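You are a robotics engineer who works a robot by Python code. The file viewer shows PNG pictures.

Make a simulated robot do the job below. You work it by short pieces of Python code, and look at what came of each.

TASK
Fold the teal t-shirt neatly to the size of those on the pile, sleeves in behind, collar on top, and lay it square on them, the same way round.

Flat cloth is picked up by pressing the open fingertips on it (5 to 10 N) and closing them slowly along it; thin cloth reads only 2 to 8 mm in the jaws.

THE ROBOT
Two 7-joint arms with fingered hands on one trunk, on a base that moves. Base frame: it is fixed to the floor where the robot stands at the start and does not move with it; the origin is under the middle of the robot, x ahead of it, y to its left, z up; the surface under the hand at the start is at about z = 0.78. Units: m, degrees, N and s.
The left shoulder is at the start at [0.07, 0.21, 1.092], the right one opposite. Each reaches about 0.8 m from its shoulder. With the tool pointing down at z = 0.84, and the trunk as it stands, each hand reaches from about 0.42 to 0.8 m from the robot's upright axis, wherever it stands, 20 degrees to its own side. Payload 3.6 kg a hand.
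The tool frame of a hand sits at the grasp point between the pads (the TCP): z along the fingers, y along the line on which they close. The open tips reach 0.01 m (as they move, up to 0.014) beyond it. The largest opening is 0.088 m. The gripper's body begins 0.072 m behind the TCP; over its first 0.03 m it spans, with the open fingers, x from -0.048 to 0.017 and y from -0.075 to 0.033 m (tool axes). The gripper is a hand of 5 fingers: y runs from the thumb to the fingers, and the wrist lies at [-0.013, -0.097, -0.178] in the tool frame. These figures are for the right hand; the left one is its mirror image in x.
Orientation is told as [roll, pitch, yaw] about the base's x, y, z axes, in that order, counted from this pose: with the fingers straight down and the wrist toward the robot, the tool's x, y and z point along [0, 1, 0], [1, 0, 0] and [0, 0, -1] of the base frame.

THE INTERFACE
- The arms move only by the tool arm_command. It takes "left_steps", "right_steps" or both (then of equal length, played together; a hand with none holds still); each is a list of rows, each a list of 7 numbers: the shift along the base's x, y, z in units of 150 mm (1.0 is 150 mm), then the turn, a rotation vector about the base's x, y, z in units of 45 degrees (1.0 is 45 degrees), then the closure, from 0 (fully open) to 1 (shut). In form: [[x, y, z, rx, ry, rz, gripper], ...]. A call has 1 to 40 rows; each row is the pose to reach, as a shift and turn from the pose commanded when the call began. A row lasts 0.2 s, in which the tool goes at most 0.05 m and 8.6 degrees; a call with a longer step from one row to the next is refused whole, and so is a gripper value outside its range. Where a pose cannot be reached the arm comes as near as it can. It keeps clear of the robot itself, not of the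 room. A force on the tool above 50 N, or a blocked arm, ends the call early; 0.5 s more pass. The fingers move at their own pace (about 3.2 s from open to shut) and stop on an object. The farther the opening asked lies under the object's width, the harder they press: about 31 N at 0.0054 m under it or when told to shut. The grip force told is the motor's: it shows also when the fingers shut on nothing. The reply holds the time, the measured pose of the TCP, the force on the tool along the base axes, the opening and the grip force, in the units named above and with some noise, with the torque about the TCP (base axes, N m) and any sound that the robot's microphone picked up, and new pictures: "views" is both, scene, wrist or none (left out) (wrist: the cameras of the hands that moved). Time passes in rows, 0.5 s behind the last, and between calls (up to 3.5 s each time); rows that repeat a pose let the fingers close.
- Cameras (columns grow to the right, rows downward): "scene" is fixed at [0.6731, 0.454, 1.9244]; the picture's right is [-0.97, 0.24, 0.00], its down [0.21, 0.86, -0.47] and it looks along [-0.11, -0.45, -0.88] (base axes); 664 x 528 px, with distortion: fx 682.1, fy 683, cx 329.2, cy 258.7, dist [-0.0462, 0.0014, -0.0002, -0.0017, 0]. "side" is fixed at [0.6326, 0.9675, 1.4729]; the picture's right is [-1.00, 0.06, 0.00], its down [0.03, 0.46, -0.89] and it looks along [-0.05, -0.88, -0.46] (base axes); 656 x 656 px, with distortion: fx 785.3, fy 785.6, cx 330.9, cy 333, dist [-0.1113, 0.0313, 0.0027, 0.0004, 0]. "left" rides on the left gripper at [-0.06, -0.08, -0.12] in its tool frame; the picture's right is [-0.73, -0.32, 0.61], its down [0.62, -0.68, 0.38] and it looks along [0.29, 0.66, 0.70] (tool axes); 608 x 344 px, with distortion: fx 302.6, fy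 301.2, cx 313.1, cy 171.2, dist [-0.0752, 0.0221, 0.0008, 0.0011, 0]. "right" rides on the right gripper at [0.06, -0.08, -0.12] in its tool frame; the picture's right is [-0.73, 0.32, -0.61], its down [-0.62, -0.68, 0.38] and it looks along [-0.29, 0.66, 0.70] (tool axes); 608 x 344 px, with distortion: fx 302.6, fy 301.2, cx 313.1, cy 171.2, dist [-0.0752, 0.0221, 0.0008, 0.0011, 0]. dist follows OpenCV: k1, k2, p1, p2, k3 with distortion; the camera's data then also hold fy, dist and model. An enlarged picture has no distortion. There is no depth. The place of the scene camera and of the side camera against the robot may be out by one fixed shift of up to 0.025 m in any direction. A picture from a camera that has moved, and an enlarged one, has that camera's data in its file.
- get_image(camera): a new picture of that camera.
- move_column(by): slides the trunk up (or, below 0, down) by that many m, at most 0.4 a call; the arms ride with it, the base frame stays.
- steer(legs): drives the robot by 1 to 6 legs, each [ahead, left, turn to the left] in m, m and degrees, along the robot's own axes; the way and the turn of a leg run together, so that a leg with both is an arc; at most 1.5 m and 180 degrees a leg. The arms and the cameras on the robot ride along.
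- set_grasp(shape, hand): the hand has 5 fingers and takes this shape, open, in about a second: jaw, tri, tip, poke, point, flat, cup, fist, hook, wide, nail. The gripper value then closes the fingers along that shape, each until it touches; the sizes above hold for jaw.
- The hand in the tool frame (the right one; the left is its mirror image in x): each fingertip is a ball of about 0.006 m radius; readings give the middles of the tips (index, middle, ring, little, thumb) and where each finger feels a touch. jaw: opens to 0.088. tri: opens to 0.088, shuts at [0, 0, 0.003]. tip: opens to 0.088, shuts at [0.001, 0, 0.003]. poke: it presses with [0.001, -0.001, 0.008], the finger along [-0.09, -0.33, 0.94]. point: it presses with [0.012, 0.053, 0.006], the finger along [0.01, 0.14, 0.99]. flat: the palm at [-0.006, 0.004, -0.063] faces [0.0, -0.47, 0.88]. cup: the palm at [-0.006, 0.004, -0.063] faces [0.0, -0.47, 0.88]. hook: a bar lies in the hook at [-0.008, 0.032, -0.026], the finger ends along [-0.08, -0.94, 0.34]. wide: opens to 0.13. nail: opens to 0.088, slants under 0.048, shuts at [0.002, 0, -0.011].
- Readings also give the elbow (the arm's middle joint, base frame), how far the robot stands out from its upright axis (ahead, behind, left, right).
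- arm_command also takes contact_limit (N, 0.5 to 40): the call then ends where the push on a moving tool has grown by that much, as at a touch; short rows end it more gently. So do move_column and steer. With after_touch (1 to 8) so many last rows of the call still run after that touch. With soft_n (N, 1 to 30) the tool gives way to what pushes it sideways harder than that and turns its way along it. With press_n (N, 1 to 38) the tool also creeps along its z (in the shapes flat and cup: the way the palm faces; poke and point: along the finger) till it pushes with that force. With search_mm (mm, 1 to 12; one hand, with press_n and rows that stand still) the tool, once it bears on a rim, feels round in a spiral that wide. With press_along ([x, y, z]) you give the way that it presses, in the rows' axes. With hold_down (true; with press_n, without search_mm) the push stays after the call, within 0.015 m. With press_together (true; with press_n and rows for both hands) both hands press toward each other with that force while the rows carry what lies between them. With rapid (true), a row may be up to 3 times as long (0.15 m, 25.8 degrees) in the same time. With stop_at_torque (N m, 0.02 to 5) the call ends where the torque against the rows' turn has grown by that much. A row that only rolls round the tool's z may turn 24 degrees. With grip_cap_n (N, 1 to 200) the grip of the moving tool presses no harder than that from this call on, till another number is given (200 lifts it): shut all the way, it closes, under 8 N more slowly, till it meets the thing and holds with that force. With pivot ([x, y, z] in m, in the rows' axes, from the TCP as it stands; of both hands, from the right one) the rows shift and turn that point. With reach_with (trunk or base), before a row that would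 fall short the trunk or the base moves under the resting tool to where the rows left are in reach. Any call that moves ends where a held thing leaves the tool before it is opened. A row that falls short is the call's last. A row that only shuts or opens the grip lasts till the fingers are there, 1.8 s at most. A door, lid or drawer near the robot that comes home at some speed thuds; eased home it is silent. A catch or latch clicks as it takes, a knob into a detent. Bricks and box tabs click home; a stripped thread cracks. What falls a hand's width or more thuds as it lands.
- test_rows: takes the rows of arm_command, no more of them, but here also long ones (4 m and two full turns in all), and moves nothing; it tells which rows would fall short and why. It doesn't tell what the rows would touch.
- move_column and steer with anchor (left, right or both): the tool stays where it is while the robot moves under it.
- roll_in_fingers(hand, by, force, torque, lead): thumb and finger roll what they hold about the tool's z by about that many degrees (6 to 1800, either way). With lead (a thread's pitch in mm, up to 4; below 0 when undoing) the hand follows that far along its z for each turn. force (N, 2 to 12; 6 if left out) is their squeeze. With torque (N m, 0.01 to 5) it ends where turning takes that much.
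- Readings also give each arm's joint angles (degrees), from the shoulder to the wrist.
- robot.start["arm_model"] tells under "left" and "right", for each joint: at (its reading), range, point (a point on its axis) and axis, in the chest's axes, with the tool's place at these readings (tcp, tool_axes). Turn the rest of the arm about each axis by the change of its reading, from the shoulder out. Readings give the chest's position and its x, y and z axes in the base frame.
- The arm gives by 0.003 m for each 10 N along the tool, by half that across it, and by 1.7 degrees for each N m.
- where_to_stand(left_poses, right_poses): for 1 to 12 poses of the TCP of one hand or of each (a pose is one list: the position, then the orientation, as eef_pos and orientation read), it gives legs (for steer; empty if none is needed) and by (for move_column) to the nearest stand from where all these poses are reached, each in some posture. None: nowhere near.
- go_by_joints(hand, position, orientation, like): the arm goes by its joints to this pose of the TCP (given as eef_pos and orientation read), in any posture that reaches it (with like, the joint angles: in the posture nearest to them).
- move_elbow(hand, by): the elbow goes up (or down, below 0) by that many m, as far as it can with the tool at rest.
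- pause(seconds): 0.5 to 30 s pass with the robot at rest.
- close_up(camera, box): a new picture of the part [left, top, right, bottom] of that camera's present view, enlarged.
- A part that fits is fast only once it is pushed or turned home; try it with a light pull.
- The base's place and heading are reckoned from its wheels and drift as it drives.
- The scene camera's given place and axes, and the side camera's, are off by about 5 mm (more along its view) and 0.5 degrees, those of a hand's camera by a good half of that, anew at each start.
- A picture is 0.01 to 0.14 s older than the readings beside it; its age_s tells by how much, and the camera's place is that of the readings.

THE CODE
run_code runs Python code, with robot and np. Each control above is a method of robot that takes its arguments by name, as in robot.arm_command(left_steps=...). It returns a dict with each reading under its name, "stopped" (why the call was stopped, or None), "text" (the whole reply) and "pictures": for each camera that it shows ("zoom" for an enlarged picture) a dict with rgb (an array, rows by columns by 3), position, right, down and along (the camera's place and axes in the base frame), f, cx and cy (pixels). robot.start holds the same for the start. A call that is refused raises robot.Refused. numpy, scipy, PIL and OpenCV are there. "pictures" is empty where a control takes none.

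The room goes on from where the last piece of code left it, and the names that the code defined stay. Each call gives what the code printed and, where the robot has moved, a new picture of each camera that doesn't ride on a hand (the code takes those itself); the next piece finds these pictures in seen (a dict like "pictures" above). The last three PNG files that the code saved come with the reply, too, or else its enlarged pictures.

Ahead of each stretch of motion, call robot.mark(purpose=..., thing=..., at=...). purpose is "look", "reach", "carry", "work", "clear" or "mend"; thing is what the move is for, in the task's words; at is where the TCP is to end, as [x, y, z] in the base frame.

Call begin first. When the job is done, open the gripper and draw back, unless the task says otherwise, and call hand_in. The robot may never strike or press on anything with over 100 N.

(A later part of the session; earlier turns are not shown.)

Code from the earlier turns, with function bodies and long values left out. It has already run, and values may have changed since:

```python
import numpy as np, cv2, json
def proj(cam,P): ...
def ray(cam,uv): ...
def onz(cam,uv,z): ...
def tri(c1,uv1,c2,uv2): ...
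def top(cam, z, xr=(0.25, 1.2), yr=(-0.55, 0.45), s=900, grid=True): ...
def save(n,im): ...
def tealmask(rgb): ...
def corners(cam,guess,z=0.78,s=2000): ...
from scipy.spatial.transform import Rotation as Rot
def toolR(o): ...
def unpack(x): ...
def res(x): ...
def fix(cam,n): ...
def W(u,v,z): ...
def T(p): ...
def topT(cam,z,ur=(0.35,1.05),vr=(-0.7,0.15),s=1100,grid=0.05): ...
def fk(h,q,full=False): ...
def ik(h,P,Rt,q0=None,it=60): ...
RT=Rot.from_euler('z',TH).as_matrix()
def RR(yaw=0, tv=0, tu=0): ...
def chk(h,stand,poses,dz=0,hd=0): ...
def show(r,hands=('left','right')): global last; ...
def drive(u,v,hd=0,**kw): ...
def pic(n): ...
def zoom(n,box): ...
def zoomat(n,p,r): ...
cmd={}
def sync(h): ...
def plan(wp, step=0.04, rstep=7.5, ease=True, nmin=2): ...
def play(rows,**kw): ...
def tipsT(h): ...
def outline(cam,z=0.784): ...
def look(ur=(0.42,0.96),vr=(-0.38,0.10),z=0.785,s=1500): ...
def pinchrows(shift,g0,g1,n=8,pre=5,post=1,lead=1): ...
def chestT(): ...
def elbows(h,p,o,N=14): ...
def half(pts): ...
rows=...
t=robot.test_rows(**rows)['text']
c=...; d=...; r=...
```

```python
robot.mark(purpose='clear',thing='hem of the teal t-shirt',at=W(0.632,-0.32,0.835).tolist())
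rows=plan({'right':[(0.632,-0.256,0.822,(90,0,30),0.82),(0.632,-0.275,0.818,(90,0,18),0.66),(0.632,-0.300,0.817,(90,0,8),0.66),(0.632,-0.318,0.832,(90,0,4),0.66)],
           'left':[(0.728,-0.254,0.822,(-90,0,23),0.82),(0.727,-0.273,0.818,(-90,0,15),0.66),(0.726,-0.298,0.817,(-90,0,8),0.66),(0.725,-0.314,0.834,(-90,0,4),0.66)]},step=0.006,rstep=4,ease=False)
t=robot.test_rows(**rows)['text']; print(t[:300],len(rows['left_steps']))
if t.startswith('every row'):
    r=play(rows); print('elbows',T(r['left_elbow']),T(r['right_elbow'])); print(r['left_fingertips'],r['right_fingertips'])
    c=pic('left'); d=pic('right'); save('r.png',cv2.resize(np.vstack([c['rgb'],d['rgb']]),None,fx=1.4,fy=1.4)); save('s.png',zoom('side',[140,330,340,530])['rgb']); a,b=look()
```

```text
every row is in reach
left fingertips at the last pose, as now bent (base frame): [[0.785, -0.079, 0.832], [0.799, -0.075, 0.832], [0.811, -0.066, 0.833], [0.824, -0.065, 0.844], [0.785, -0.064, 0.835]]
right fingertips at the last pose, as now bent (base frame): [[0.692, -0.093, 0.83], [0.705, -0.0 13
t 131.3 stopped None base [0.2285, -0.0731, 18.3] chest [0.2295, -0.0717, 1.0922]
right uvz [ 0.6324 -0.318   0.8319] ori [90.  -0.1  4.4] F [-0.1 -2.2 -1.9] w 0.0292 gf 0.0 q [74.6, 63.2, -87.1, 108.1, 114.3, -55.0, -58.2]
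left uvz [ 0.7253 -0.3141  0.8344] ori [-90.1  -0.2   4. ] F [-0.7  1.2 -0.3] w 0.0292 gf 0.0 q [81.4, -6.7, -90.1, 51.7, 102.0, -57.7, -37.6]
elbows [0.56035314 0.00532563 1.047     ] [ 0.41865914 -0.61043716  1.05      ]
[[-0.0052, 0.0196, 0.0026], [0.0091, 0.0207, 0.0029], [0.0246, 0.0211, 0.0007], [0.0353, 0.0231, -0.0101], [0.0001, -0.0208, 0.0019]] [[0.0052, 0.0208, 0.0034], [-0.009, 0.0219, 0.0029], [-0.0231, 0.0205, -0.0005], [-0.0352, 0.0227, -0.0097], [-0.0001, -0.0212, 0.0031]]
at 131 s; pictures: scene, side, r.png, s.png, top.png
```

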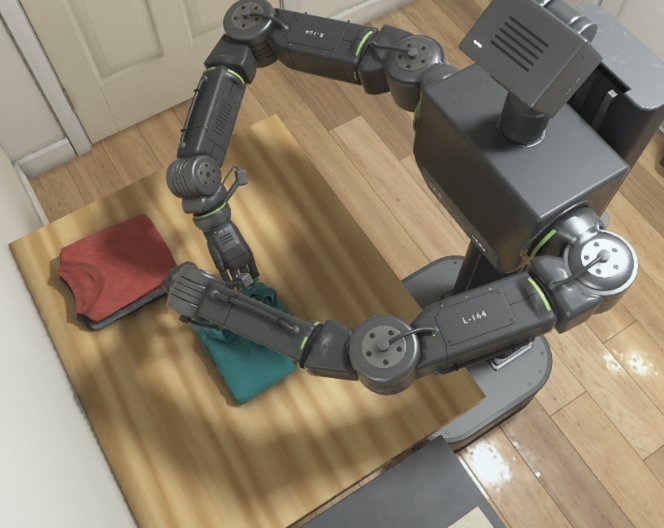

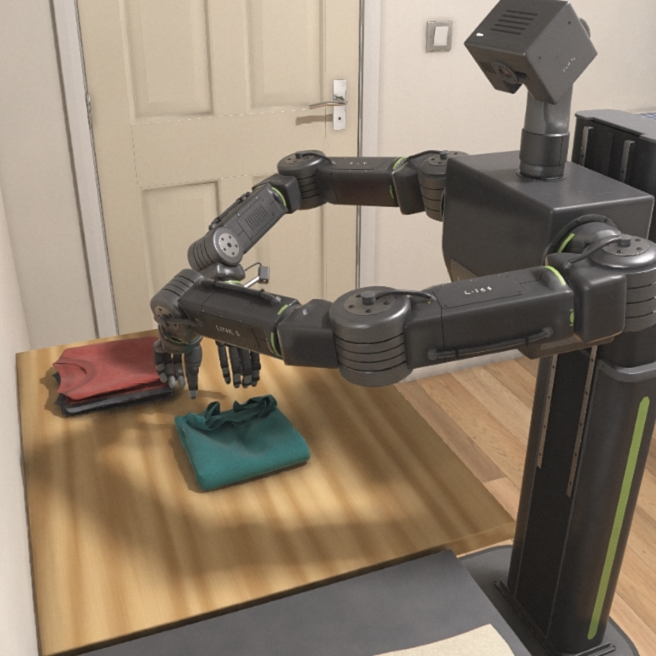

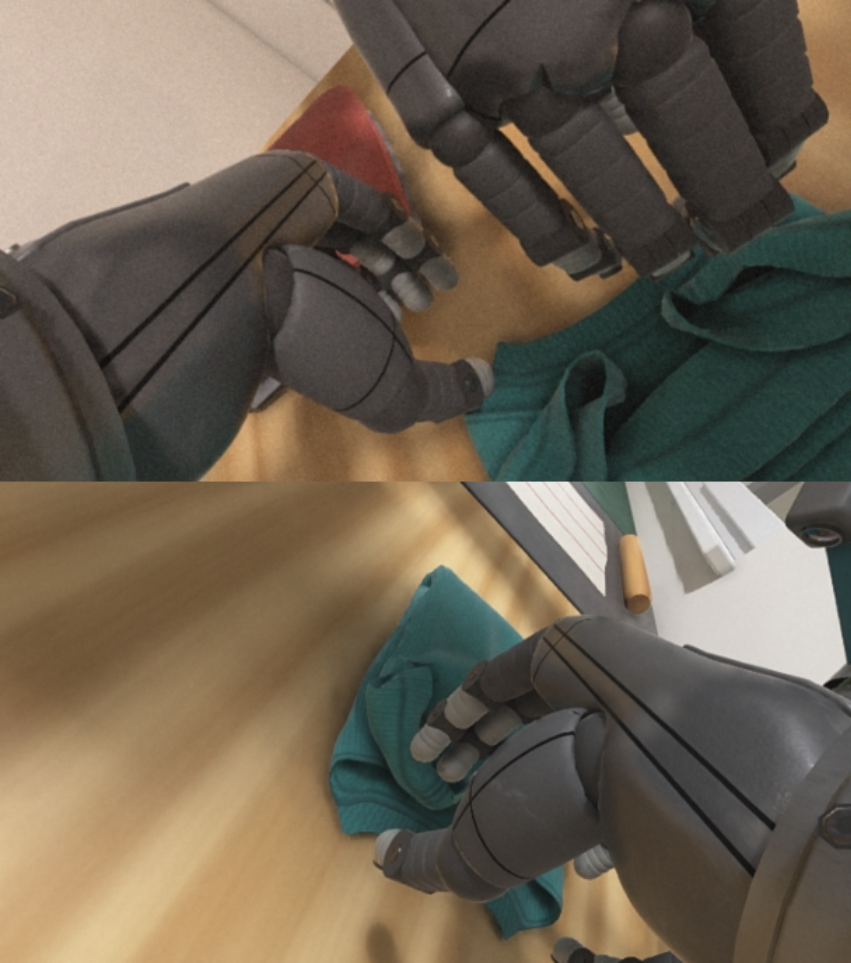

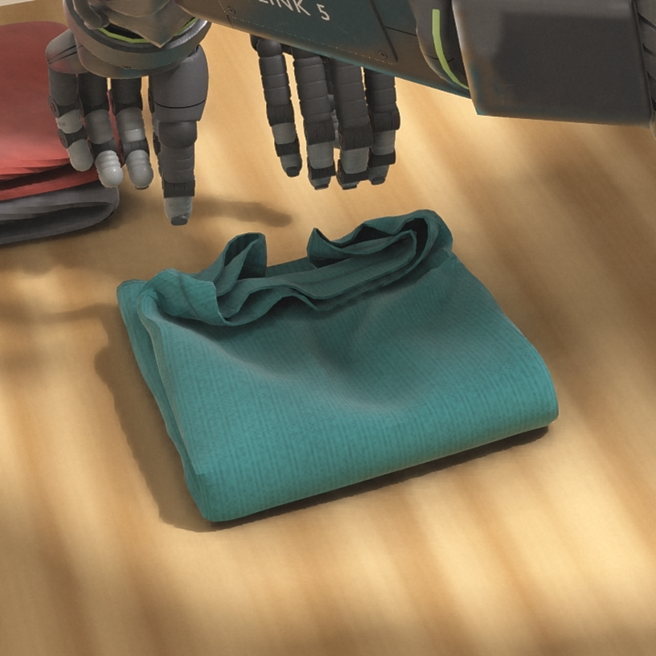

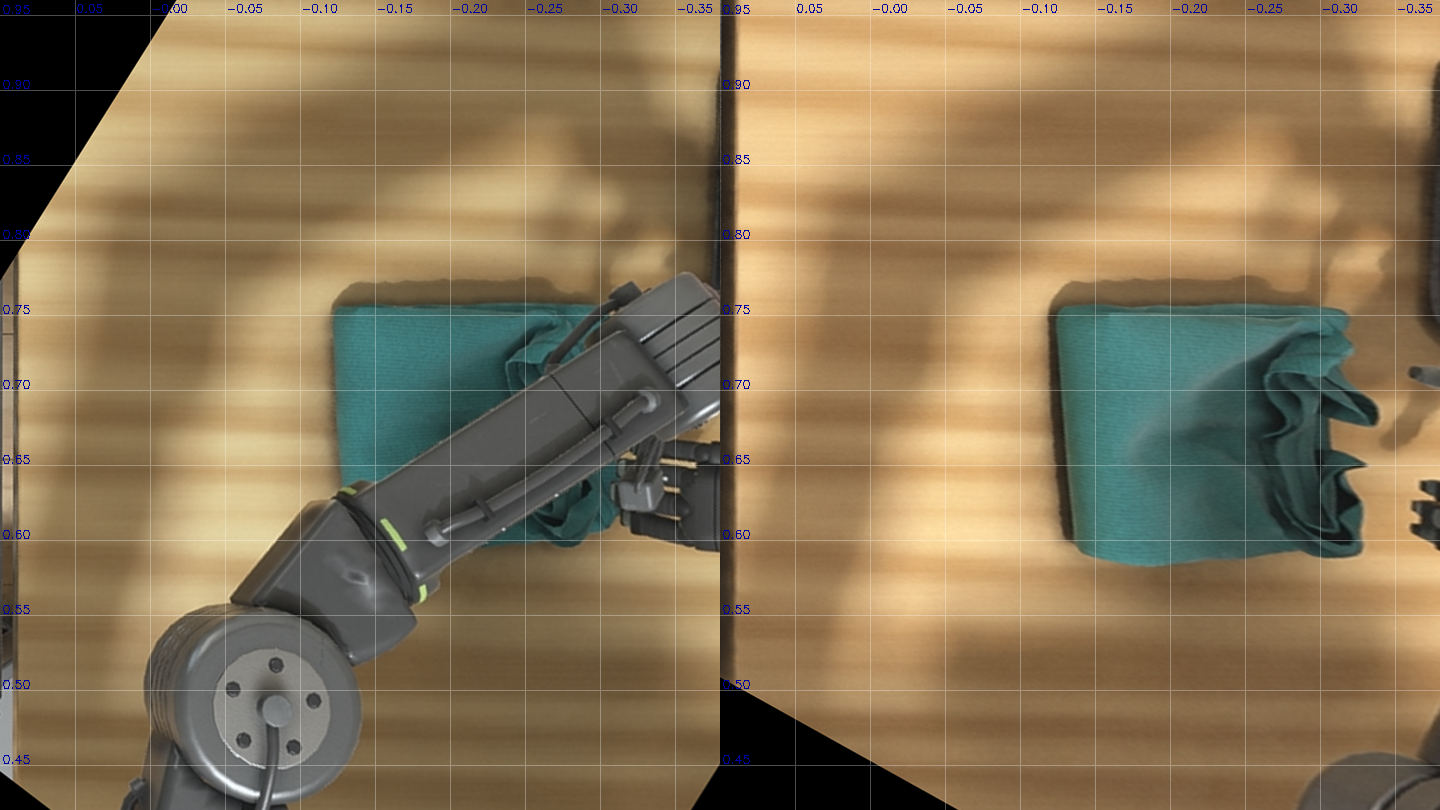

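```python
robot.mark(purpose='work',thing='stroke the hem flat',at=W(0.635,-0.232,0.803).tolist())
rows=plan({'right':[(0.633,-0.295,0.856,(90,0,2),0.72),(0.634,-0.21,0.853,(90,0,0),0.82),(0.635,-0.188,0.812,(90,0,0),0.84)],
           'left':[(0.724,-0.292,0.856,(-90,0,2),0.72),(0.723,-0.21,0.853,(-90,0,0),0.82),(0.722,-0.188,0.812,(-90,0,0),0.84)]},step=0.02)
r=play(rows)
n=12; s=np.r_[np.zeros(7),np.arange(1,n+1)/n]
rr=[[*(W(0,-0.040,0)*min(1,k+(0.5/n if i>=6 else 0))/0.15),0,0,0,0.84*(1-k)] for i,k in enumerate(s)]
r=play({'left_steps':rr,'right_steps':rr},press_n=2.5); print(tipsT('left').round(3),tipsT('right').round(3))
c=pic('left'); d=pic('right'); save('r.png',cv2.resize(np.vstack([c['rgb'],d['rgb']]),None,fx=1.4,fy=1.4)); save('s.png',zoom('side',[140,330,340,530])['rgb']); a,b=look()
```

```text
t 133.9 stopped None base [0.2285, -0.0731, 18.3] chest [0.2294, -0.0705, 1.0922]
right uvz [ 0.6346 -0.1875  0.8121] ori [90.1 -0.1  0.4] F [ 0.4 -1.9 -1.9] w 0.0156 gf 0.0 q [79.1, 42.4, -95.0, 107.4, 97.8, -47.4, -32.9]
left uvz [ 0.7219 -0.1877  0.8119] ori [-90.   0.  -0.] F [-1.   0.8  0.1] w 0.0136 gf 0.1 q [77.5, 18.7, -89.4, 76.5, 102.2, -53.4, -40.3]
t 138.3 stopped None base [0.2285, -0.0731, 18.3] chest [0.229, -0.0709, 1.0922]
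left uvz [ 0.7219 -0.2276  0.8012] ori [-90.   0.  -0.] F [-0.3  0.9  1.6] w 0.0881 gf 0.0 q [76.2, 11.7, -89.4, 70.3, 100.5, -52.6, -39.4]
right uvz [ 0.6352 -0.2274  0.7973] ori [90.  -0.2  0.7] F [ 0.7 -2.3  1.9] w 0.086 gf 0.0 q [76.0, 48.3, -93.8, 107.4, 100.3, -47.8, -40.7]
[[ 0.717 -0.278  0.8  ]
 [ 0.731 -0.279  0.797]
 [ 0.745 -0.277  0.801]
 [ 0.758 -0.275  0.817]
 [ 0.722 -0.174  0.801]] [[ 0.63  -0.177  0.796]
 [ 0.644 -0.172  0.795]
 [ 0.659 -0.177  0.798]
 [ 0.671 -0.179  0.813]
 [ 0.634 -0.279  0.796]]
at 139 s; pictures: scene, side, r.png, s.png, top.png
```

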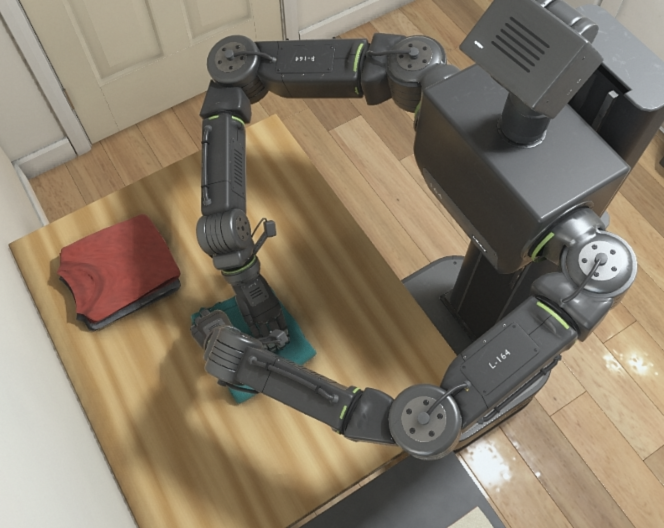

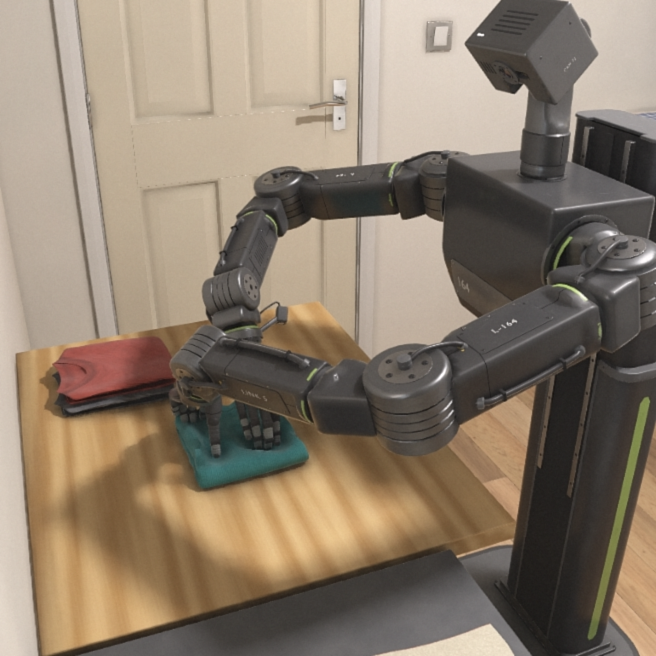

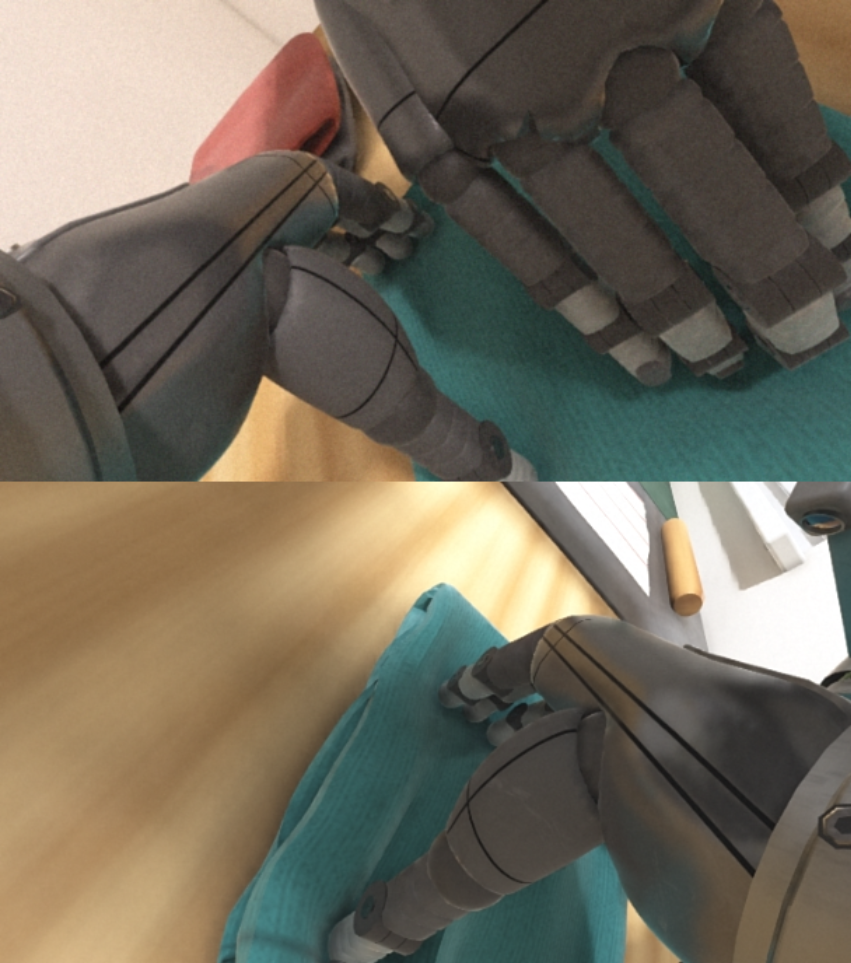

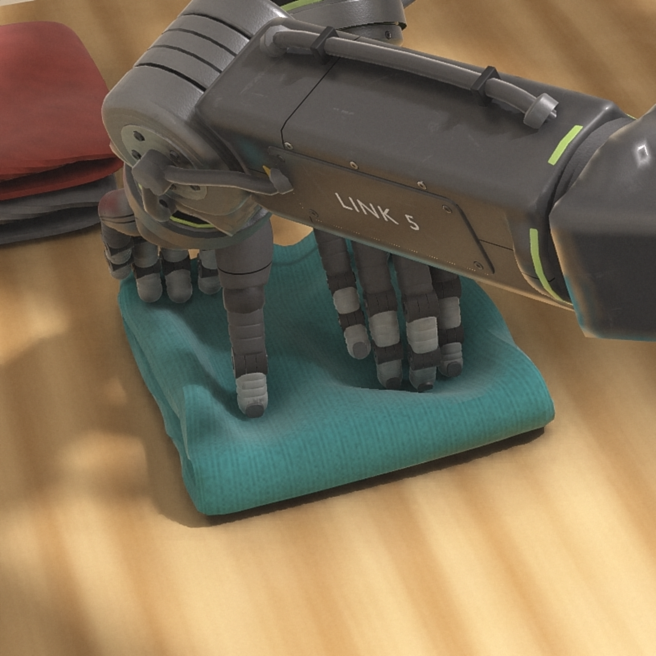

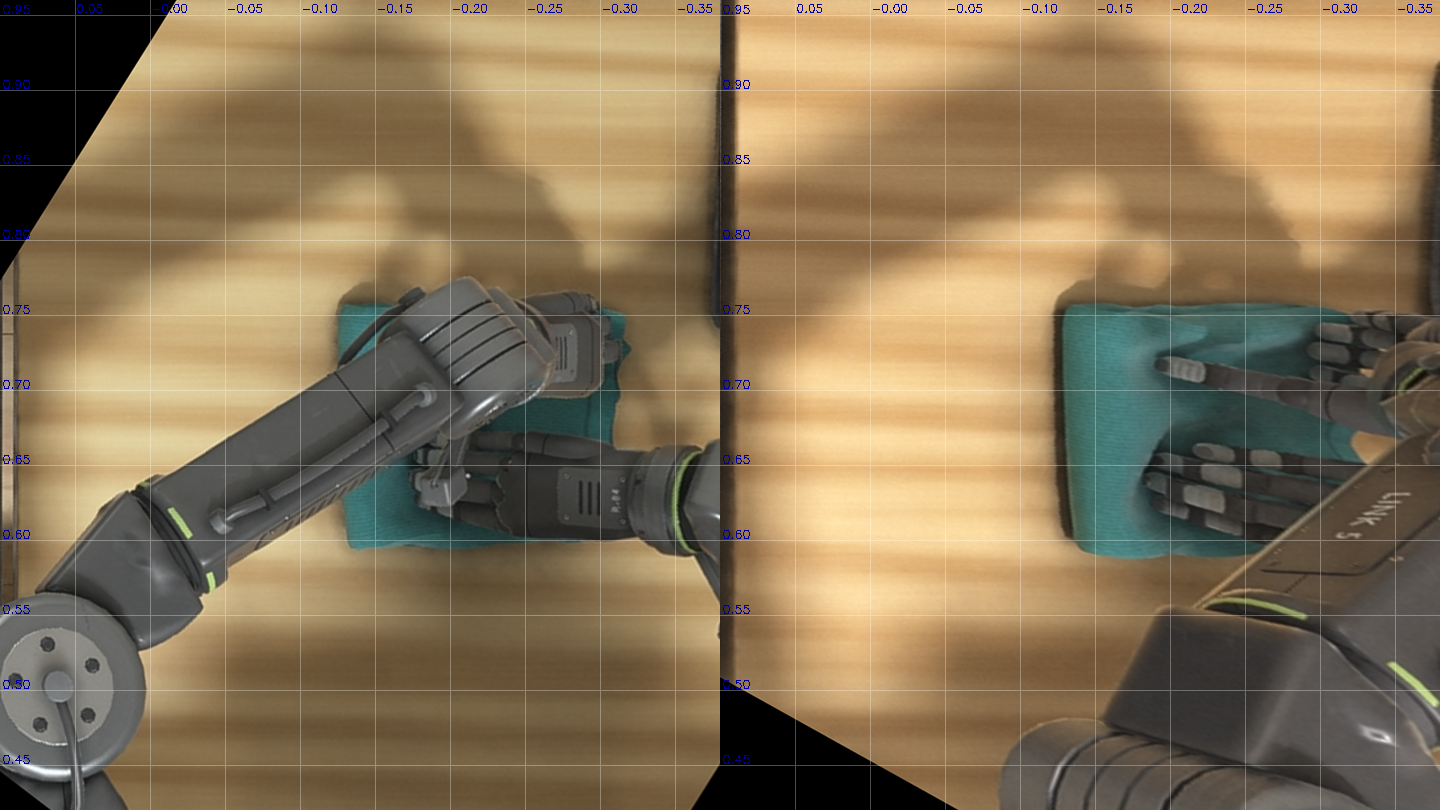

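```python
robot.mark(purpose='clear',thing='folded teal t-shirt',at=W(0.66,0.10,0.885).tolist())
rows=plan({'left':[(0.728,-0.225,0.84,(-90,0,0),0.0),(0.73,-0.11,0.88,(-72,0,0),0.15),(0.66,0.10,0.885,(-28,0,0),0.4)]},step=0.035)
t=robot.test_rows(**rows)['text']; print(t[:100])
r=play(rows); print('elbows',T(r['left_elbow']),T(r['right_elbow']),T(r['right_force']))
save('s.png',zoom('side',[140,330,340,530])['rgb']); save('r.png',zoom('scene',[170,270,340,420])['rgb']); a,b=look(z=0.795)
```

```text
every row is in reach
left fingertips at the last pose, as now bent (base frame): [[0.644, 0.29, 0.8
t 142.7 stopped None base [0.2285, -0.0731, 18.3] chest [0.2279, -0.0698, 1.0927]
left uvz [0.6599 0.0996 0.8851] ori [-27.9   0.   -0.1] F [ 1.   1.1 -0.5] w 0.0524 gf 0.1 q [84.7, 75.2, -89.8, 125.0, 69.4, -52.9, 28.2]
elbows [0.36949955 0.3597264  1.083     ] [ 0.47903417 -0.55886337  1.036     ] [ 1.076195   -2.14983821  2.7       ]
at 144 s; pictures: scene, side, s.png, r.png, top.png
```

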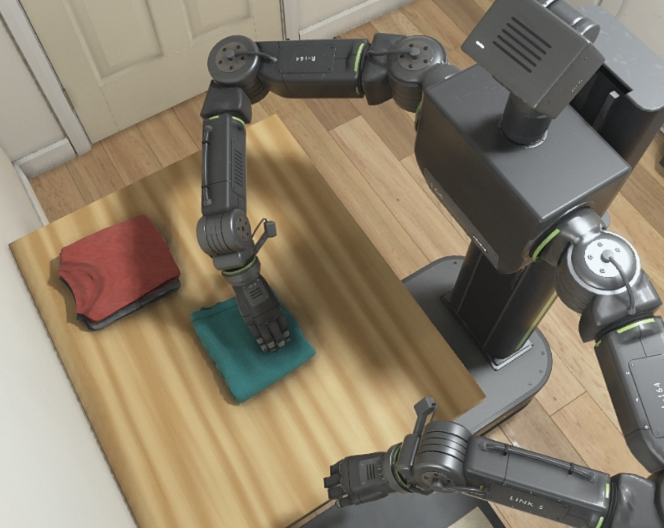

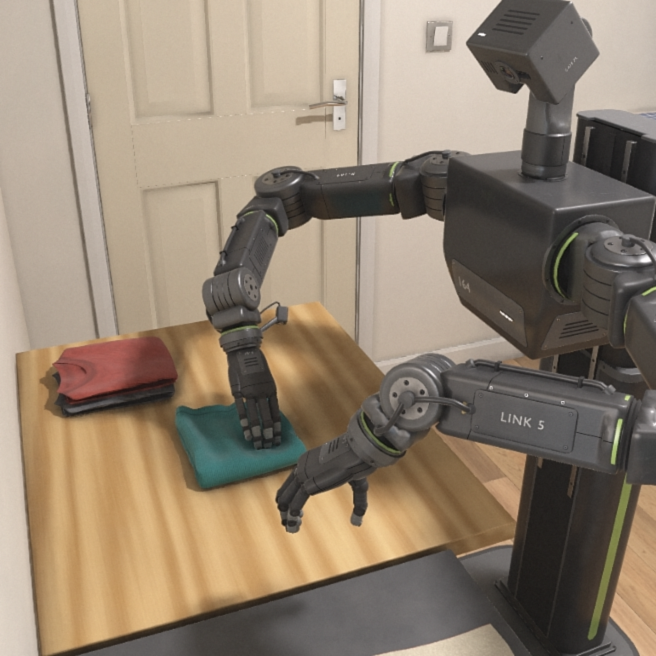

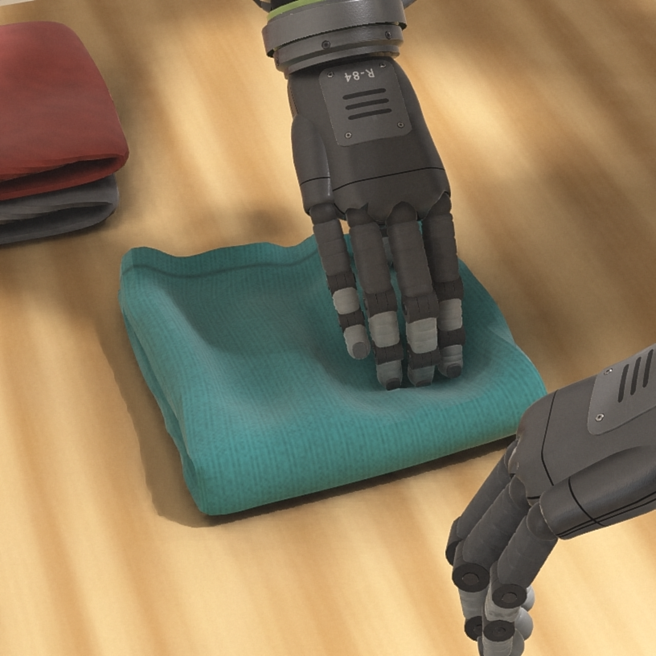

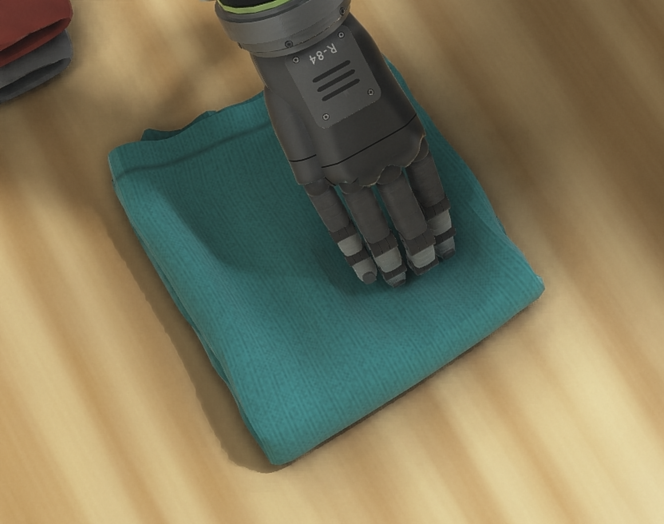

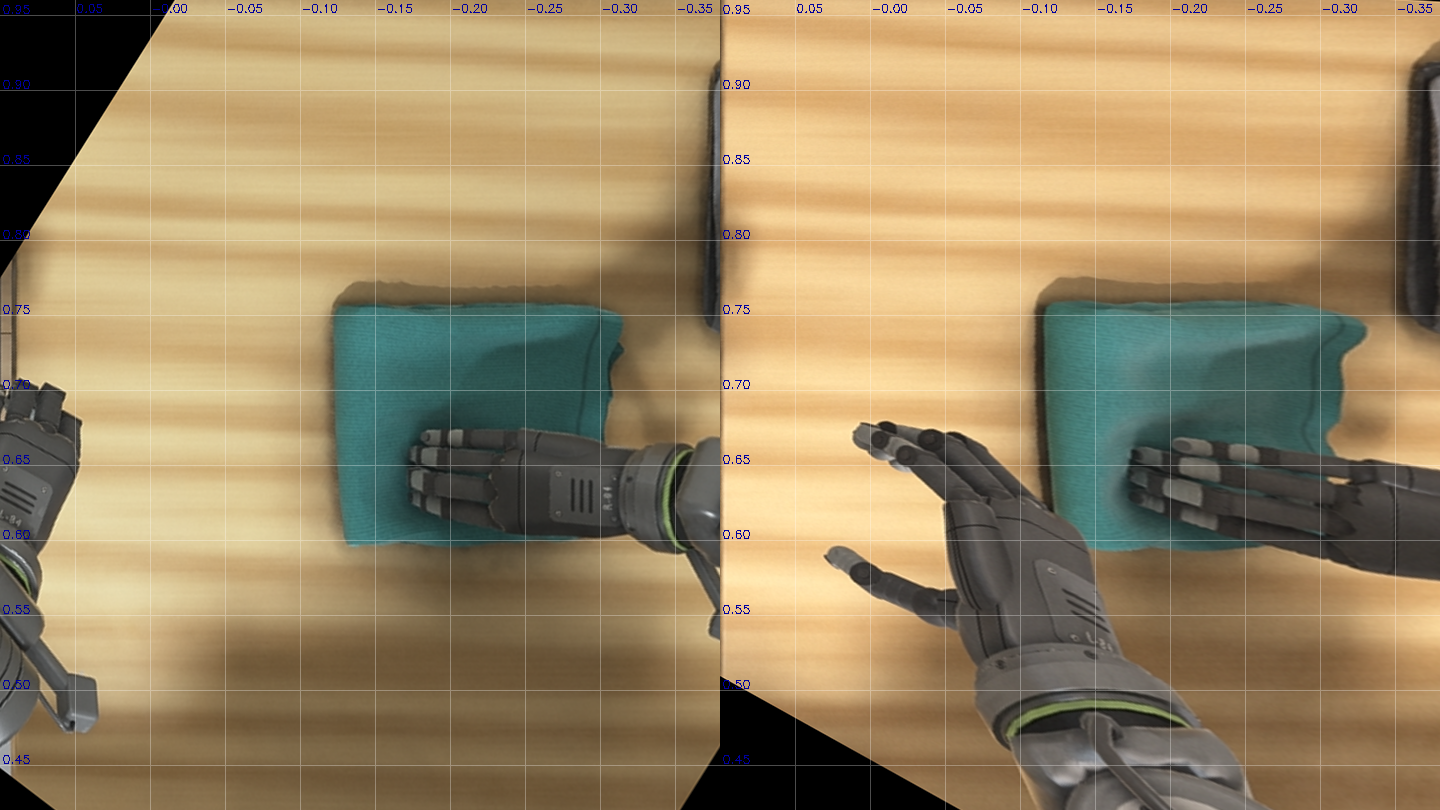

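```python
sync('right'); p0=T(cmd['right']['p']); c0=np.array([0.677,-0.212]); c1=np.array([0.695,-0.212]); off=p0[:2]-c0
wps=[]
for k in (1/3,2/3,1):
    a=-np.pi/2*k; p=c0+(c1-c0)*k+np.array([[np.cos(a),-np.sin(a)],[np.sin(a),np.cos(a)]])@off
    wps.append((p[0],p[1],p0[2],(90-90*k,0,0),0.0))
print(np.round([w[:3] for w in wps],3)); print(elbows('right',wps[-1][:3],(0,0,0))[::2])
rows=plan({'right':wps},step=0.01,rstep=5.5)
t=robot.test_rows(**rows)['text']; print(t[:100])
if t.startswith('every row'):
    robot.mark(purpose='work',thing='turn the folded teal t-shirt on the table',at=W(*wps[-1][:3]).tolist())
    r=play(rows,press_n=4); print('elbows',T(r['right_elbow']))
    save('s.png',zoom('side',[120,330,340,550])['rgb']); a,b=look(z=0.795)
```

```text
[[ 0.64  -0.204  0.798]
 [ 0.656 -0.183  0.798]
 [ 0.681 -0.17   0.798]]
[(1.03, -80, 36), (1.03, -80, 37), (1.04, -78, 38), (1.08, -73, 41), (1.11, -69, 44)]
every row is in reach
right fingertips at the last pose, as now bent (base frame): [[0.736, 0.069, 0
t 149.8 stopped None base [0.2285, -0.0731, 18.3] chest [0.2275, -0.0693, 1.0927]
right uvz [ 0.6805 -0.17    0.7986] ori [ 0.3  0.4 -0. ] F [-1.   0.5  3.6] w 0.0799 gf 0.0 q [75.6, 28.2, -95.8, 112.8, 36.3, -82.2, 90.5]
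elbows [ 0.5349643  -0.46997681  1.019     ]
at 150 s; pictures: scene, side, s.png, top.png
```

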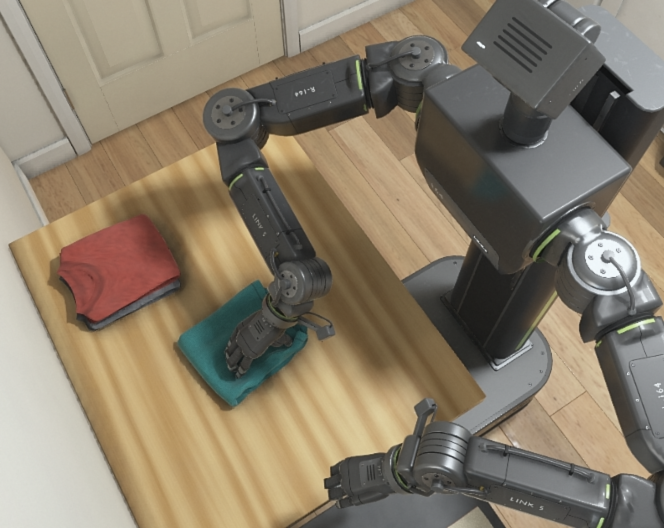

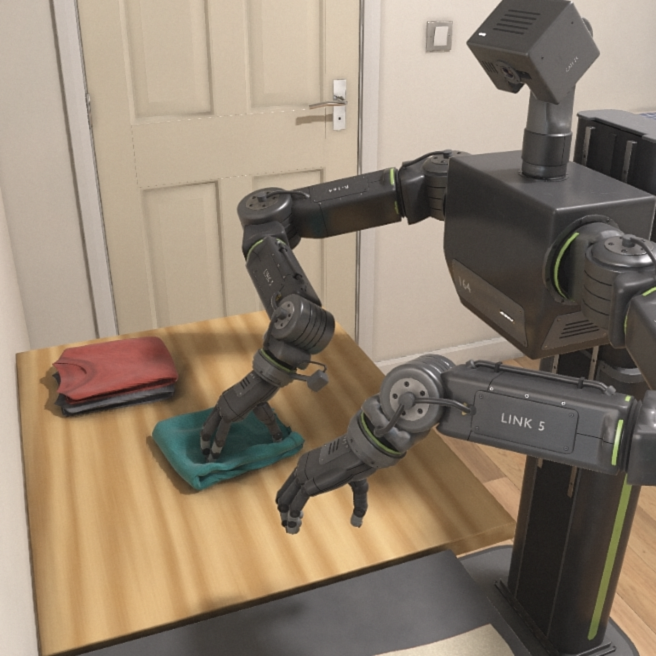

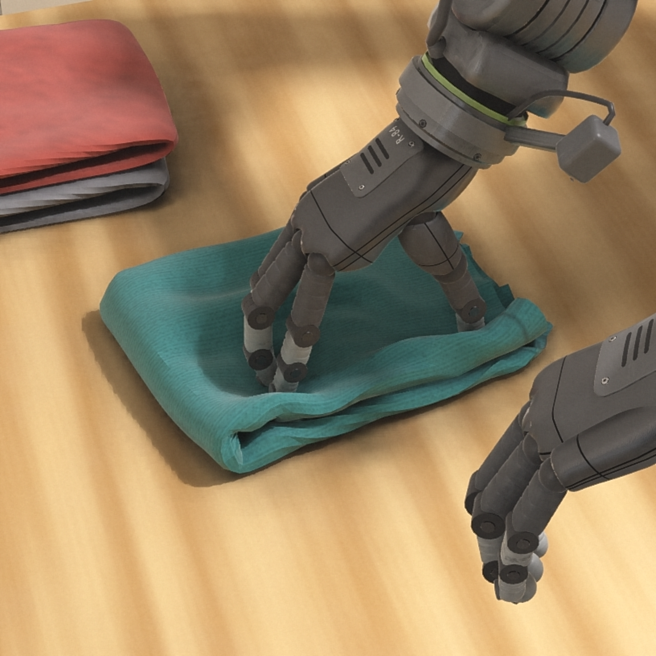

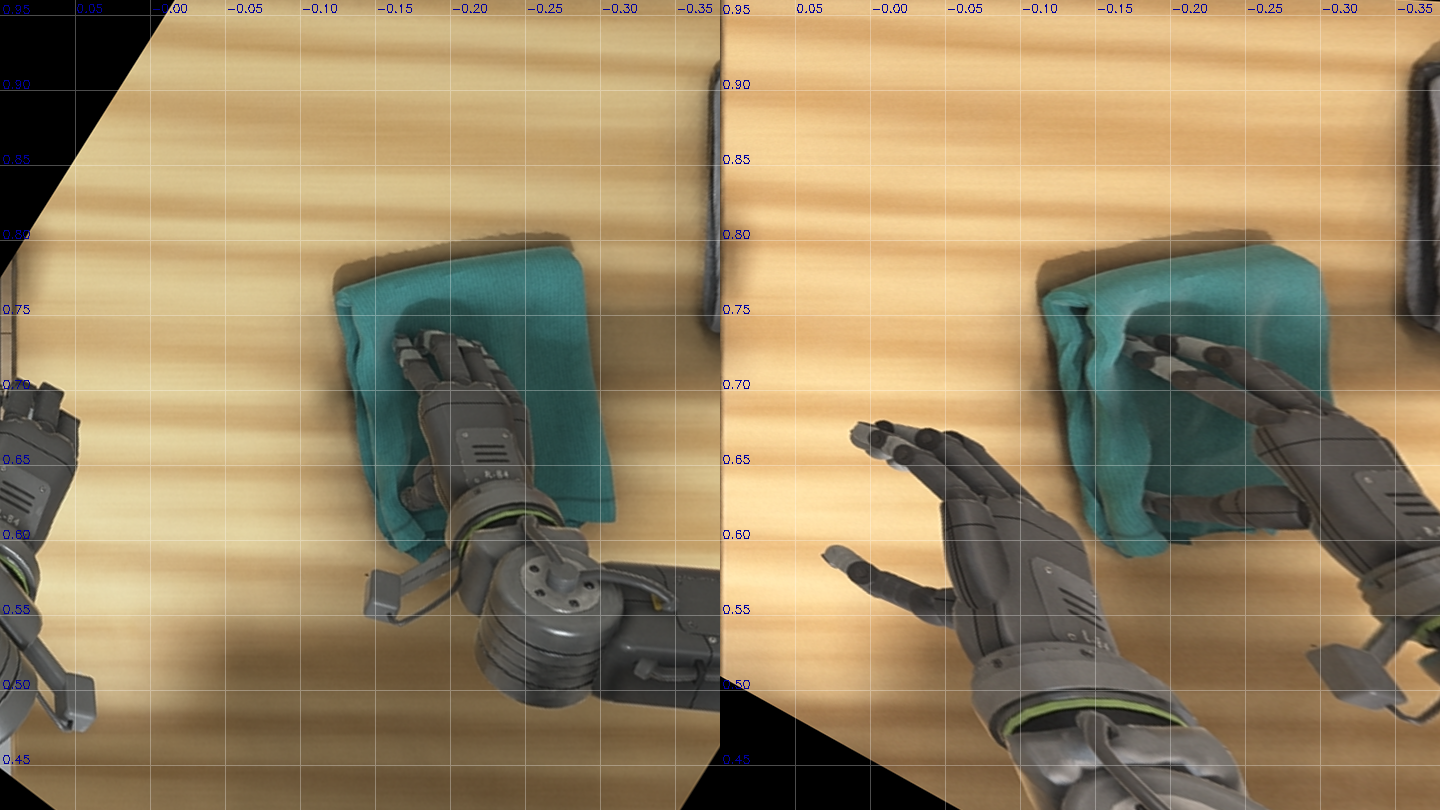

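```python
def RRg(side,psi=0,pitch=0,yaw=20,roll=10):
    # hand of a symmetric pair: own yaw and outward roll, then the pair's pitch and yaw
    s=1 if side=='right' else -1
    M=Rot.from_euler('z',psi,degrees=True)*Rot.from_euler('y',pitch,degrees=True)*Rot.from_euler('x',s*roll,degrees=True)*Rot.from_euler('z',s*yaw,degrees=True)
    return tuple(M.as_euler('zyx',degrees=True))
def pair(u,v,z,psi=0,pitch=0,g=1,hw=0.05,yaw=20,roll=10):
    n=np.array([-np.sin(np.radians(psi)),np.cos(np.radians(psi))])
    return {'left':(u+hw*n[0],v+hw*n[1],z,RRg('left',psi,pitch,yaw,roll),g),'right':(u-hw*n[0],v-hw*n[1],z,RRg('right',psi,pitch,yaw,roll),g)}
def pairs(ps): return {h:[p[h] for p in ps] for h in('left','right')}
ps=[pair(0.775,-0.20,0.797,10,8),pair(0.70,-0.22,1.0,5,0),pair(0.92,-0.46,1.02,0,-15),pair(0.82,-0.46,0.92,0,-25),pair(0.745,-0.46,0.845,0,-35)]
for st in [(0.19,-0.42)]:
    for h in('left','right'):
        chk(h,st,[(*np.round(p[h][:3],3),*np.round(p[h][3],0)) for p in ps])
for p in ps:
    cl=np.array(p['left'][:3])+RT.T@RR(*p['left'][3])@[-0.06,-0.08,-0.12]; cr=np.array(p['right'][:3])+RT.T@RR(*p['right'][3])@[0.06,-0.08,-0.12]
    print('cams',cl.round(3),cr.round(3),np.linalg.norm(cl-cr).round(3))
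```

```text
left (np.float64(0.766), np.float64(-0.151), np.float64(0.797), np.float64(-9.0), np.float64(6.0), np.float64(-11.0)) [ 70.  58. -83.  89.  76. -45.  28.] err 0.000 0.0 margin 35 elbow [0.43 0.04 1.03] wrist [ 0.69 -0.09  0.98]
left (np.float64(0.696), np.float64(-0.17), np.float64(1.0), np.float64(-15.0), np.float64(-1.0), np.float64(-10.0)) [ 93.  72. -80. 115.  84. -62.  34.] err 0.000 0.0 margin 18 elbow [0.38 0.07 1.11] wrist [ 0.6  -0.1   1.17]
left (np.float64(0.92), np.float64(-0.41), np.float64(1.02), np.float64(-23.0), np.float64(-15.0), np.float64(-10.0)) [ 92.  14. -78.  57.  66. -49.  28.] err 0.000 0.0 margin 31 elbow [ 0.56 -0.16  1.11] wrist [ 0.79 -0.34  1.16]
left (np.float64(0.82), np.float64(-0.41), np.float64(0.92), np.float64(-25.0), np.float64(-25.0), np.float64(-11.0)) [ 74.  30. -80.  98.  24. -52.  61.] err 0.000 0.0 margin 29 elbow [ 0.53 -0.08  1.02] wrist [ 0.67 -0.33  1.03]
left (np.float64(0.745), np.float64(-0.41), np.float64(0.845), np.float64(-27.0), np.float64(-34.0), np.float64(-12.0)) [ 48.  33. -72. 113.  -8. -56.  65.] err 0.000 0.0 margin 25 elbow [ 0.47 -0.07  0.92] wrist [ 0.58 -0.33  0.93]
right (np.float64(0.784), np.float64(-0.249), np.float64(0.797), np.float64(29.0), np.float64(10.0), np.float64(9.0)) [ 74.  -9. -85.  44.  70. -49.  30.] err 0.000 0.0 margin 13 elbow [ 0.54 -0.55  1.01] wrist [ 0.74 -0.34  0.97]
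right (np.float64(0.704), np.float64(-0.27), np.float64(1.0), np.float64(25.0), np.float64(1.0), np.float64(10.0)) [106.   6. -96.  89.  74. -59.  70.] err 0.000 0.0 margin 21 elbow [ 0.55 -0.64  1.18] wrist [ 0.62 -0.35  1.17]
right (np.float64(0.92), np.float64(-0.51), np.float64(1.02), np.float64(23.0), np.float64(-15.0), np.float64(10.0)) [ 92.  25. -81.  62.  73. -47.  21.] err 0.000 0.0 margin 34 elbow [ 0.55 -0.74  1.11] wrist [ 0.79 -0.58  1.16]
right (np.float64(0.82), np.float64(-0.51), np.float64(0.92), np.float64(25.0), np.float64(-25.0), np.float64(11.0)) [ 72.  43. -78. 103.  30. -45.  55.] err 0.000 0.0 margin 35 elbow [ 0.49 -0.82  1.02] wrist [ 0.67 -0.59  1.03]
right (np.float64(0.745), np.float64(-0.51), np.float64(0.845), np.float64(27.0), np.float64(-34.0), np.float64(12.0)) [ 46.  47. -69. 117.  -5. -46.  67.] err 0.000 0.0 margin 26 elbow [ 0.43 -0.84  0.94] wrist [ 0.58 -0.59  0.93]
cams [ 0.691 -0.172  0.932] [ 0.706 -0.255  0.932] 0.085
cams [ 0.601 -0.186  1.123] [ 0.608 -0.27   1.123] 0.085
cams [ 0.796 -0.418  1.114] [ 0.796 -0.502  1.114] 0.085
cams [ 0.681 -0.418  0.991] [ 0.681 -0.502  0.991] 0.085
cams [ 0.596 -0.418  0.891] [ 0.596 -0.502  0.891] 0.085
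at 150 s; pictures: none, as the robot has not moved
```

```python
robot.mark(purpose='reach',thing='fold of the teal t-shirt',at=W(0.784,-0.249,0.80).tolist())
sync('right')
r=play(plan({'right':[(0.684,-0.17,0.83,(8,0,0),0.1),(0.72,-0.12,0.885,(28,0,0),0.45)]},step=0.025)); print('elbows',T(r['right_elbow']))
pk=zoom('scene',[150,260,330,420]); pks=zoom('side',[130,370,330,520]); save('a.png',np.hstack([topT(pk,0.797,(0.56,0.84),(-0.35,-0.08),2400,0.02),topT(pks,0.797,(0.56,0.84),(-0.35,-0.08),2400,0.02)]))
r=drive(0.19,-0.42); sync('left'); sync('right'); print(r['text'][-300:])
cl=pic('left'); cr=pic('right')
save('r.png',cv2.resize(np.vstack([cl['rgb'],cr['rgb']]),None,fx=1.4,fy=1.4))
save('b.png',np.hstack([topT(x,0.797,(0.56,0.96),(-0.58,-0.08),1400,0.05) for x in (cl,cr)]))
```

```text
t 152.2 stopped None base [0.2285, -0.0731, 18.3] chest [0.2283, -0.0692, 1.0907]
right uvz [ 0.7204 -0.1201  0.8835] ori [27.7  0.  -0. ] F [ 0.2 -1.  -1.3] w 0.0479 gf 0.0 q [94.7, 24.7, -100.6, 103.8, 59.3, -59.4, 62.2]
elbows [ 0.55013512 -0.4528933   1.109     ]
t 154.5 stopped None base [0.3071, -0.3416, 18.2] chest [0.3112, -0.3383, 1.0907]
left uvz [ 0.6533 -0.1797  0.8848] ori [-27.7   0.1  -0. ] F [ 0.4  1.3 -0.6] w 0.053 gf 0.0 q [86.9, 75.3, -91.9, 125.0, 69.8, -52.6, 28.3]
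right uvz [ 0.7136 -0.3999  0.8831] ori [27.9  0.1 -0. ] F [ 0.2 -0.5 -0.9] w 0.0483 gf 0.1 q [94.7, 24.7, -100.6, 103.8, 59.4, -59.5, 62.2]
 [0.749, -0.523, 1.109]
trunk travel left (down, up): [-0.627, 0.313]
robot x, y, heading: [0.3071, -0.3416, 18.2]
stands out: [0.59, 0.27, 0.57, 0.37]
chest position: [0.3112, -0.3383, 1.0907]
chest axes: [[0.9489, 0.3154, -0.0027], [-0.3154, 0.9489, -0.0004], [0.0025, 0.0012, 1.0]]
stops so far: 1
at 155 s; pictures: scene, side, a.png, r.png, b.png
```

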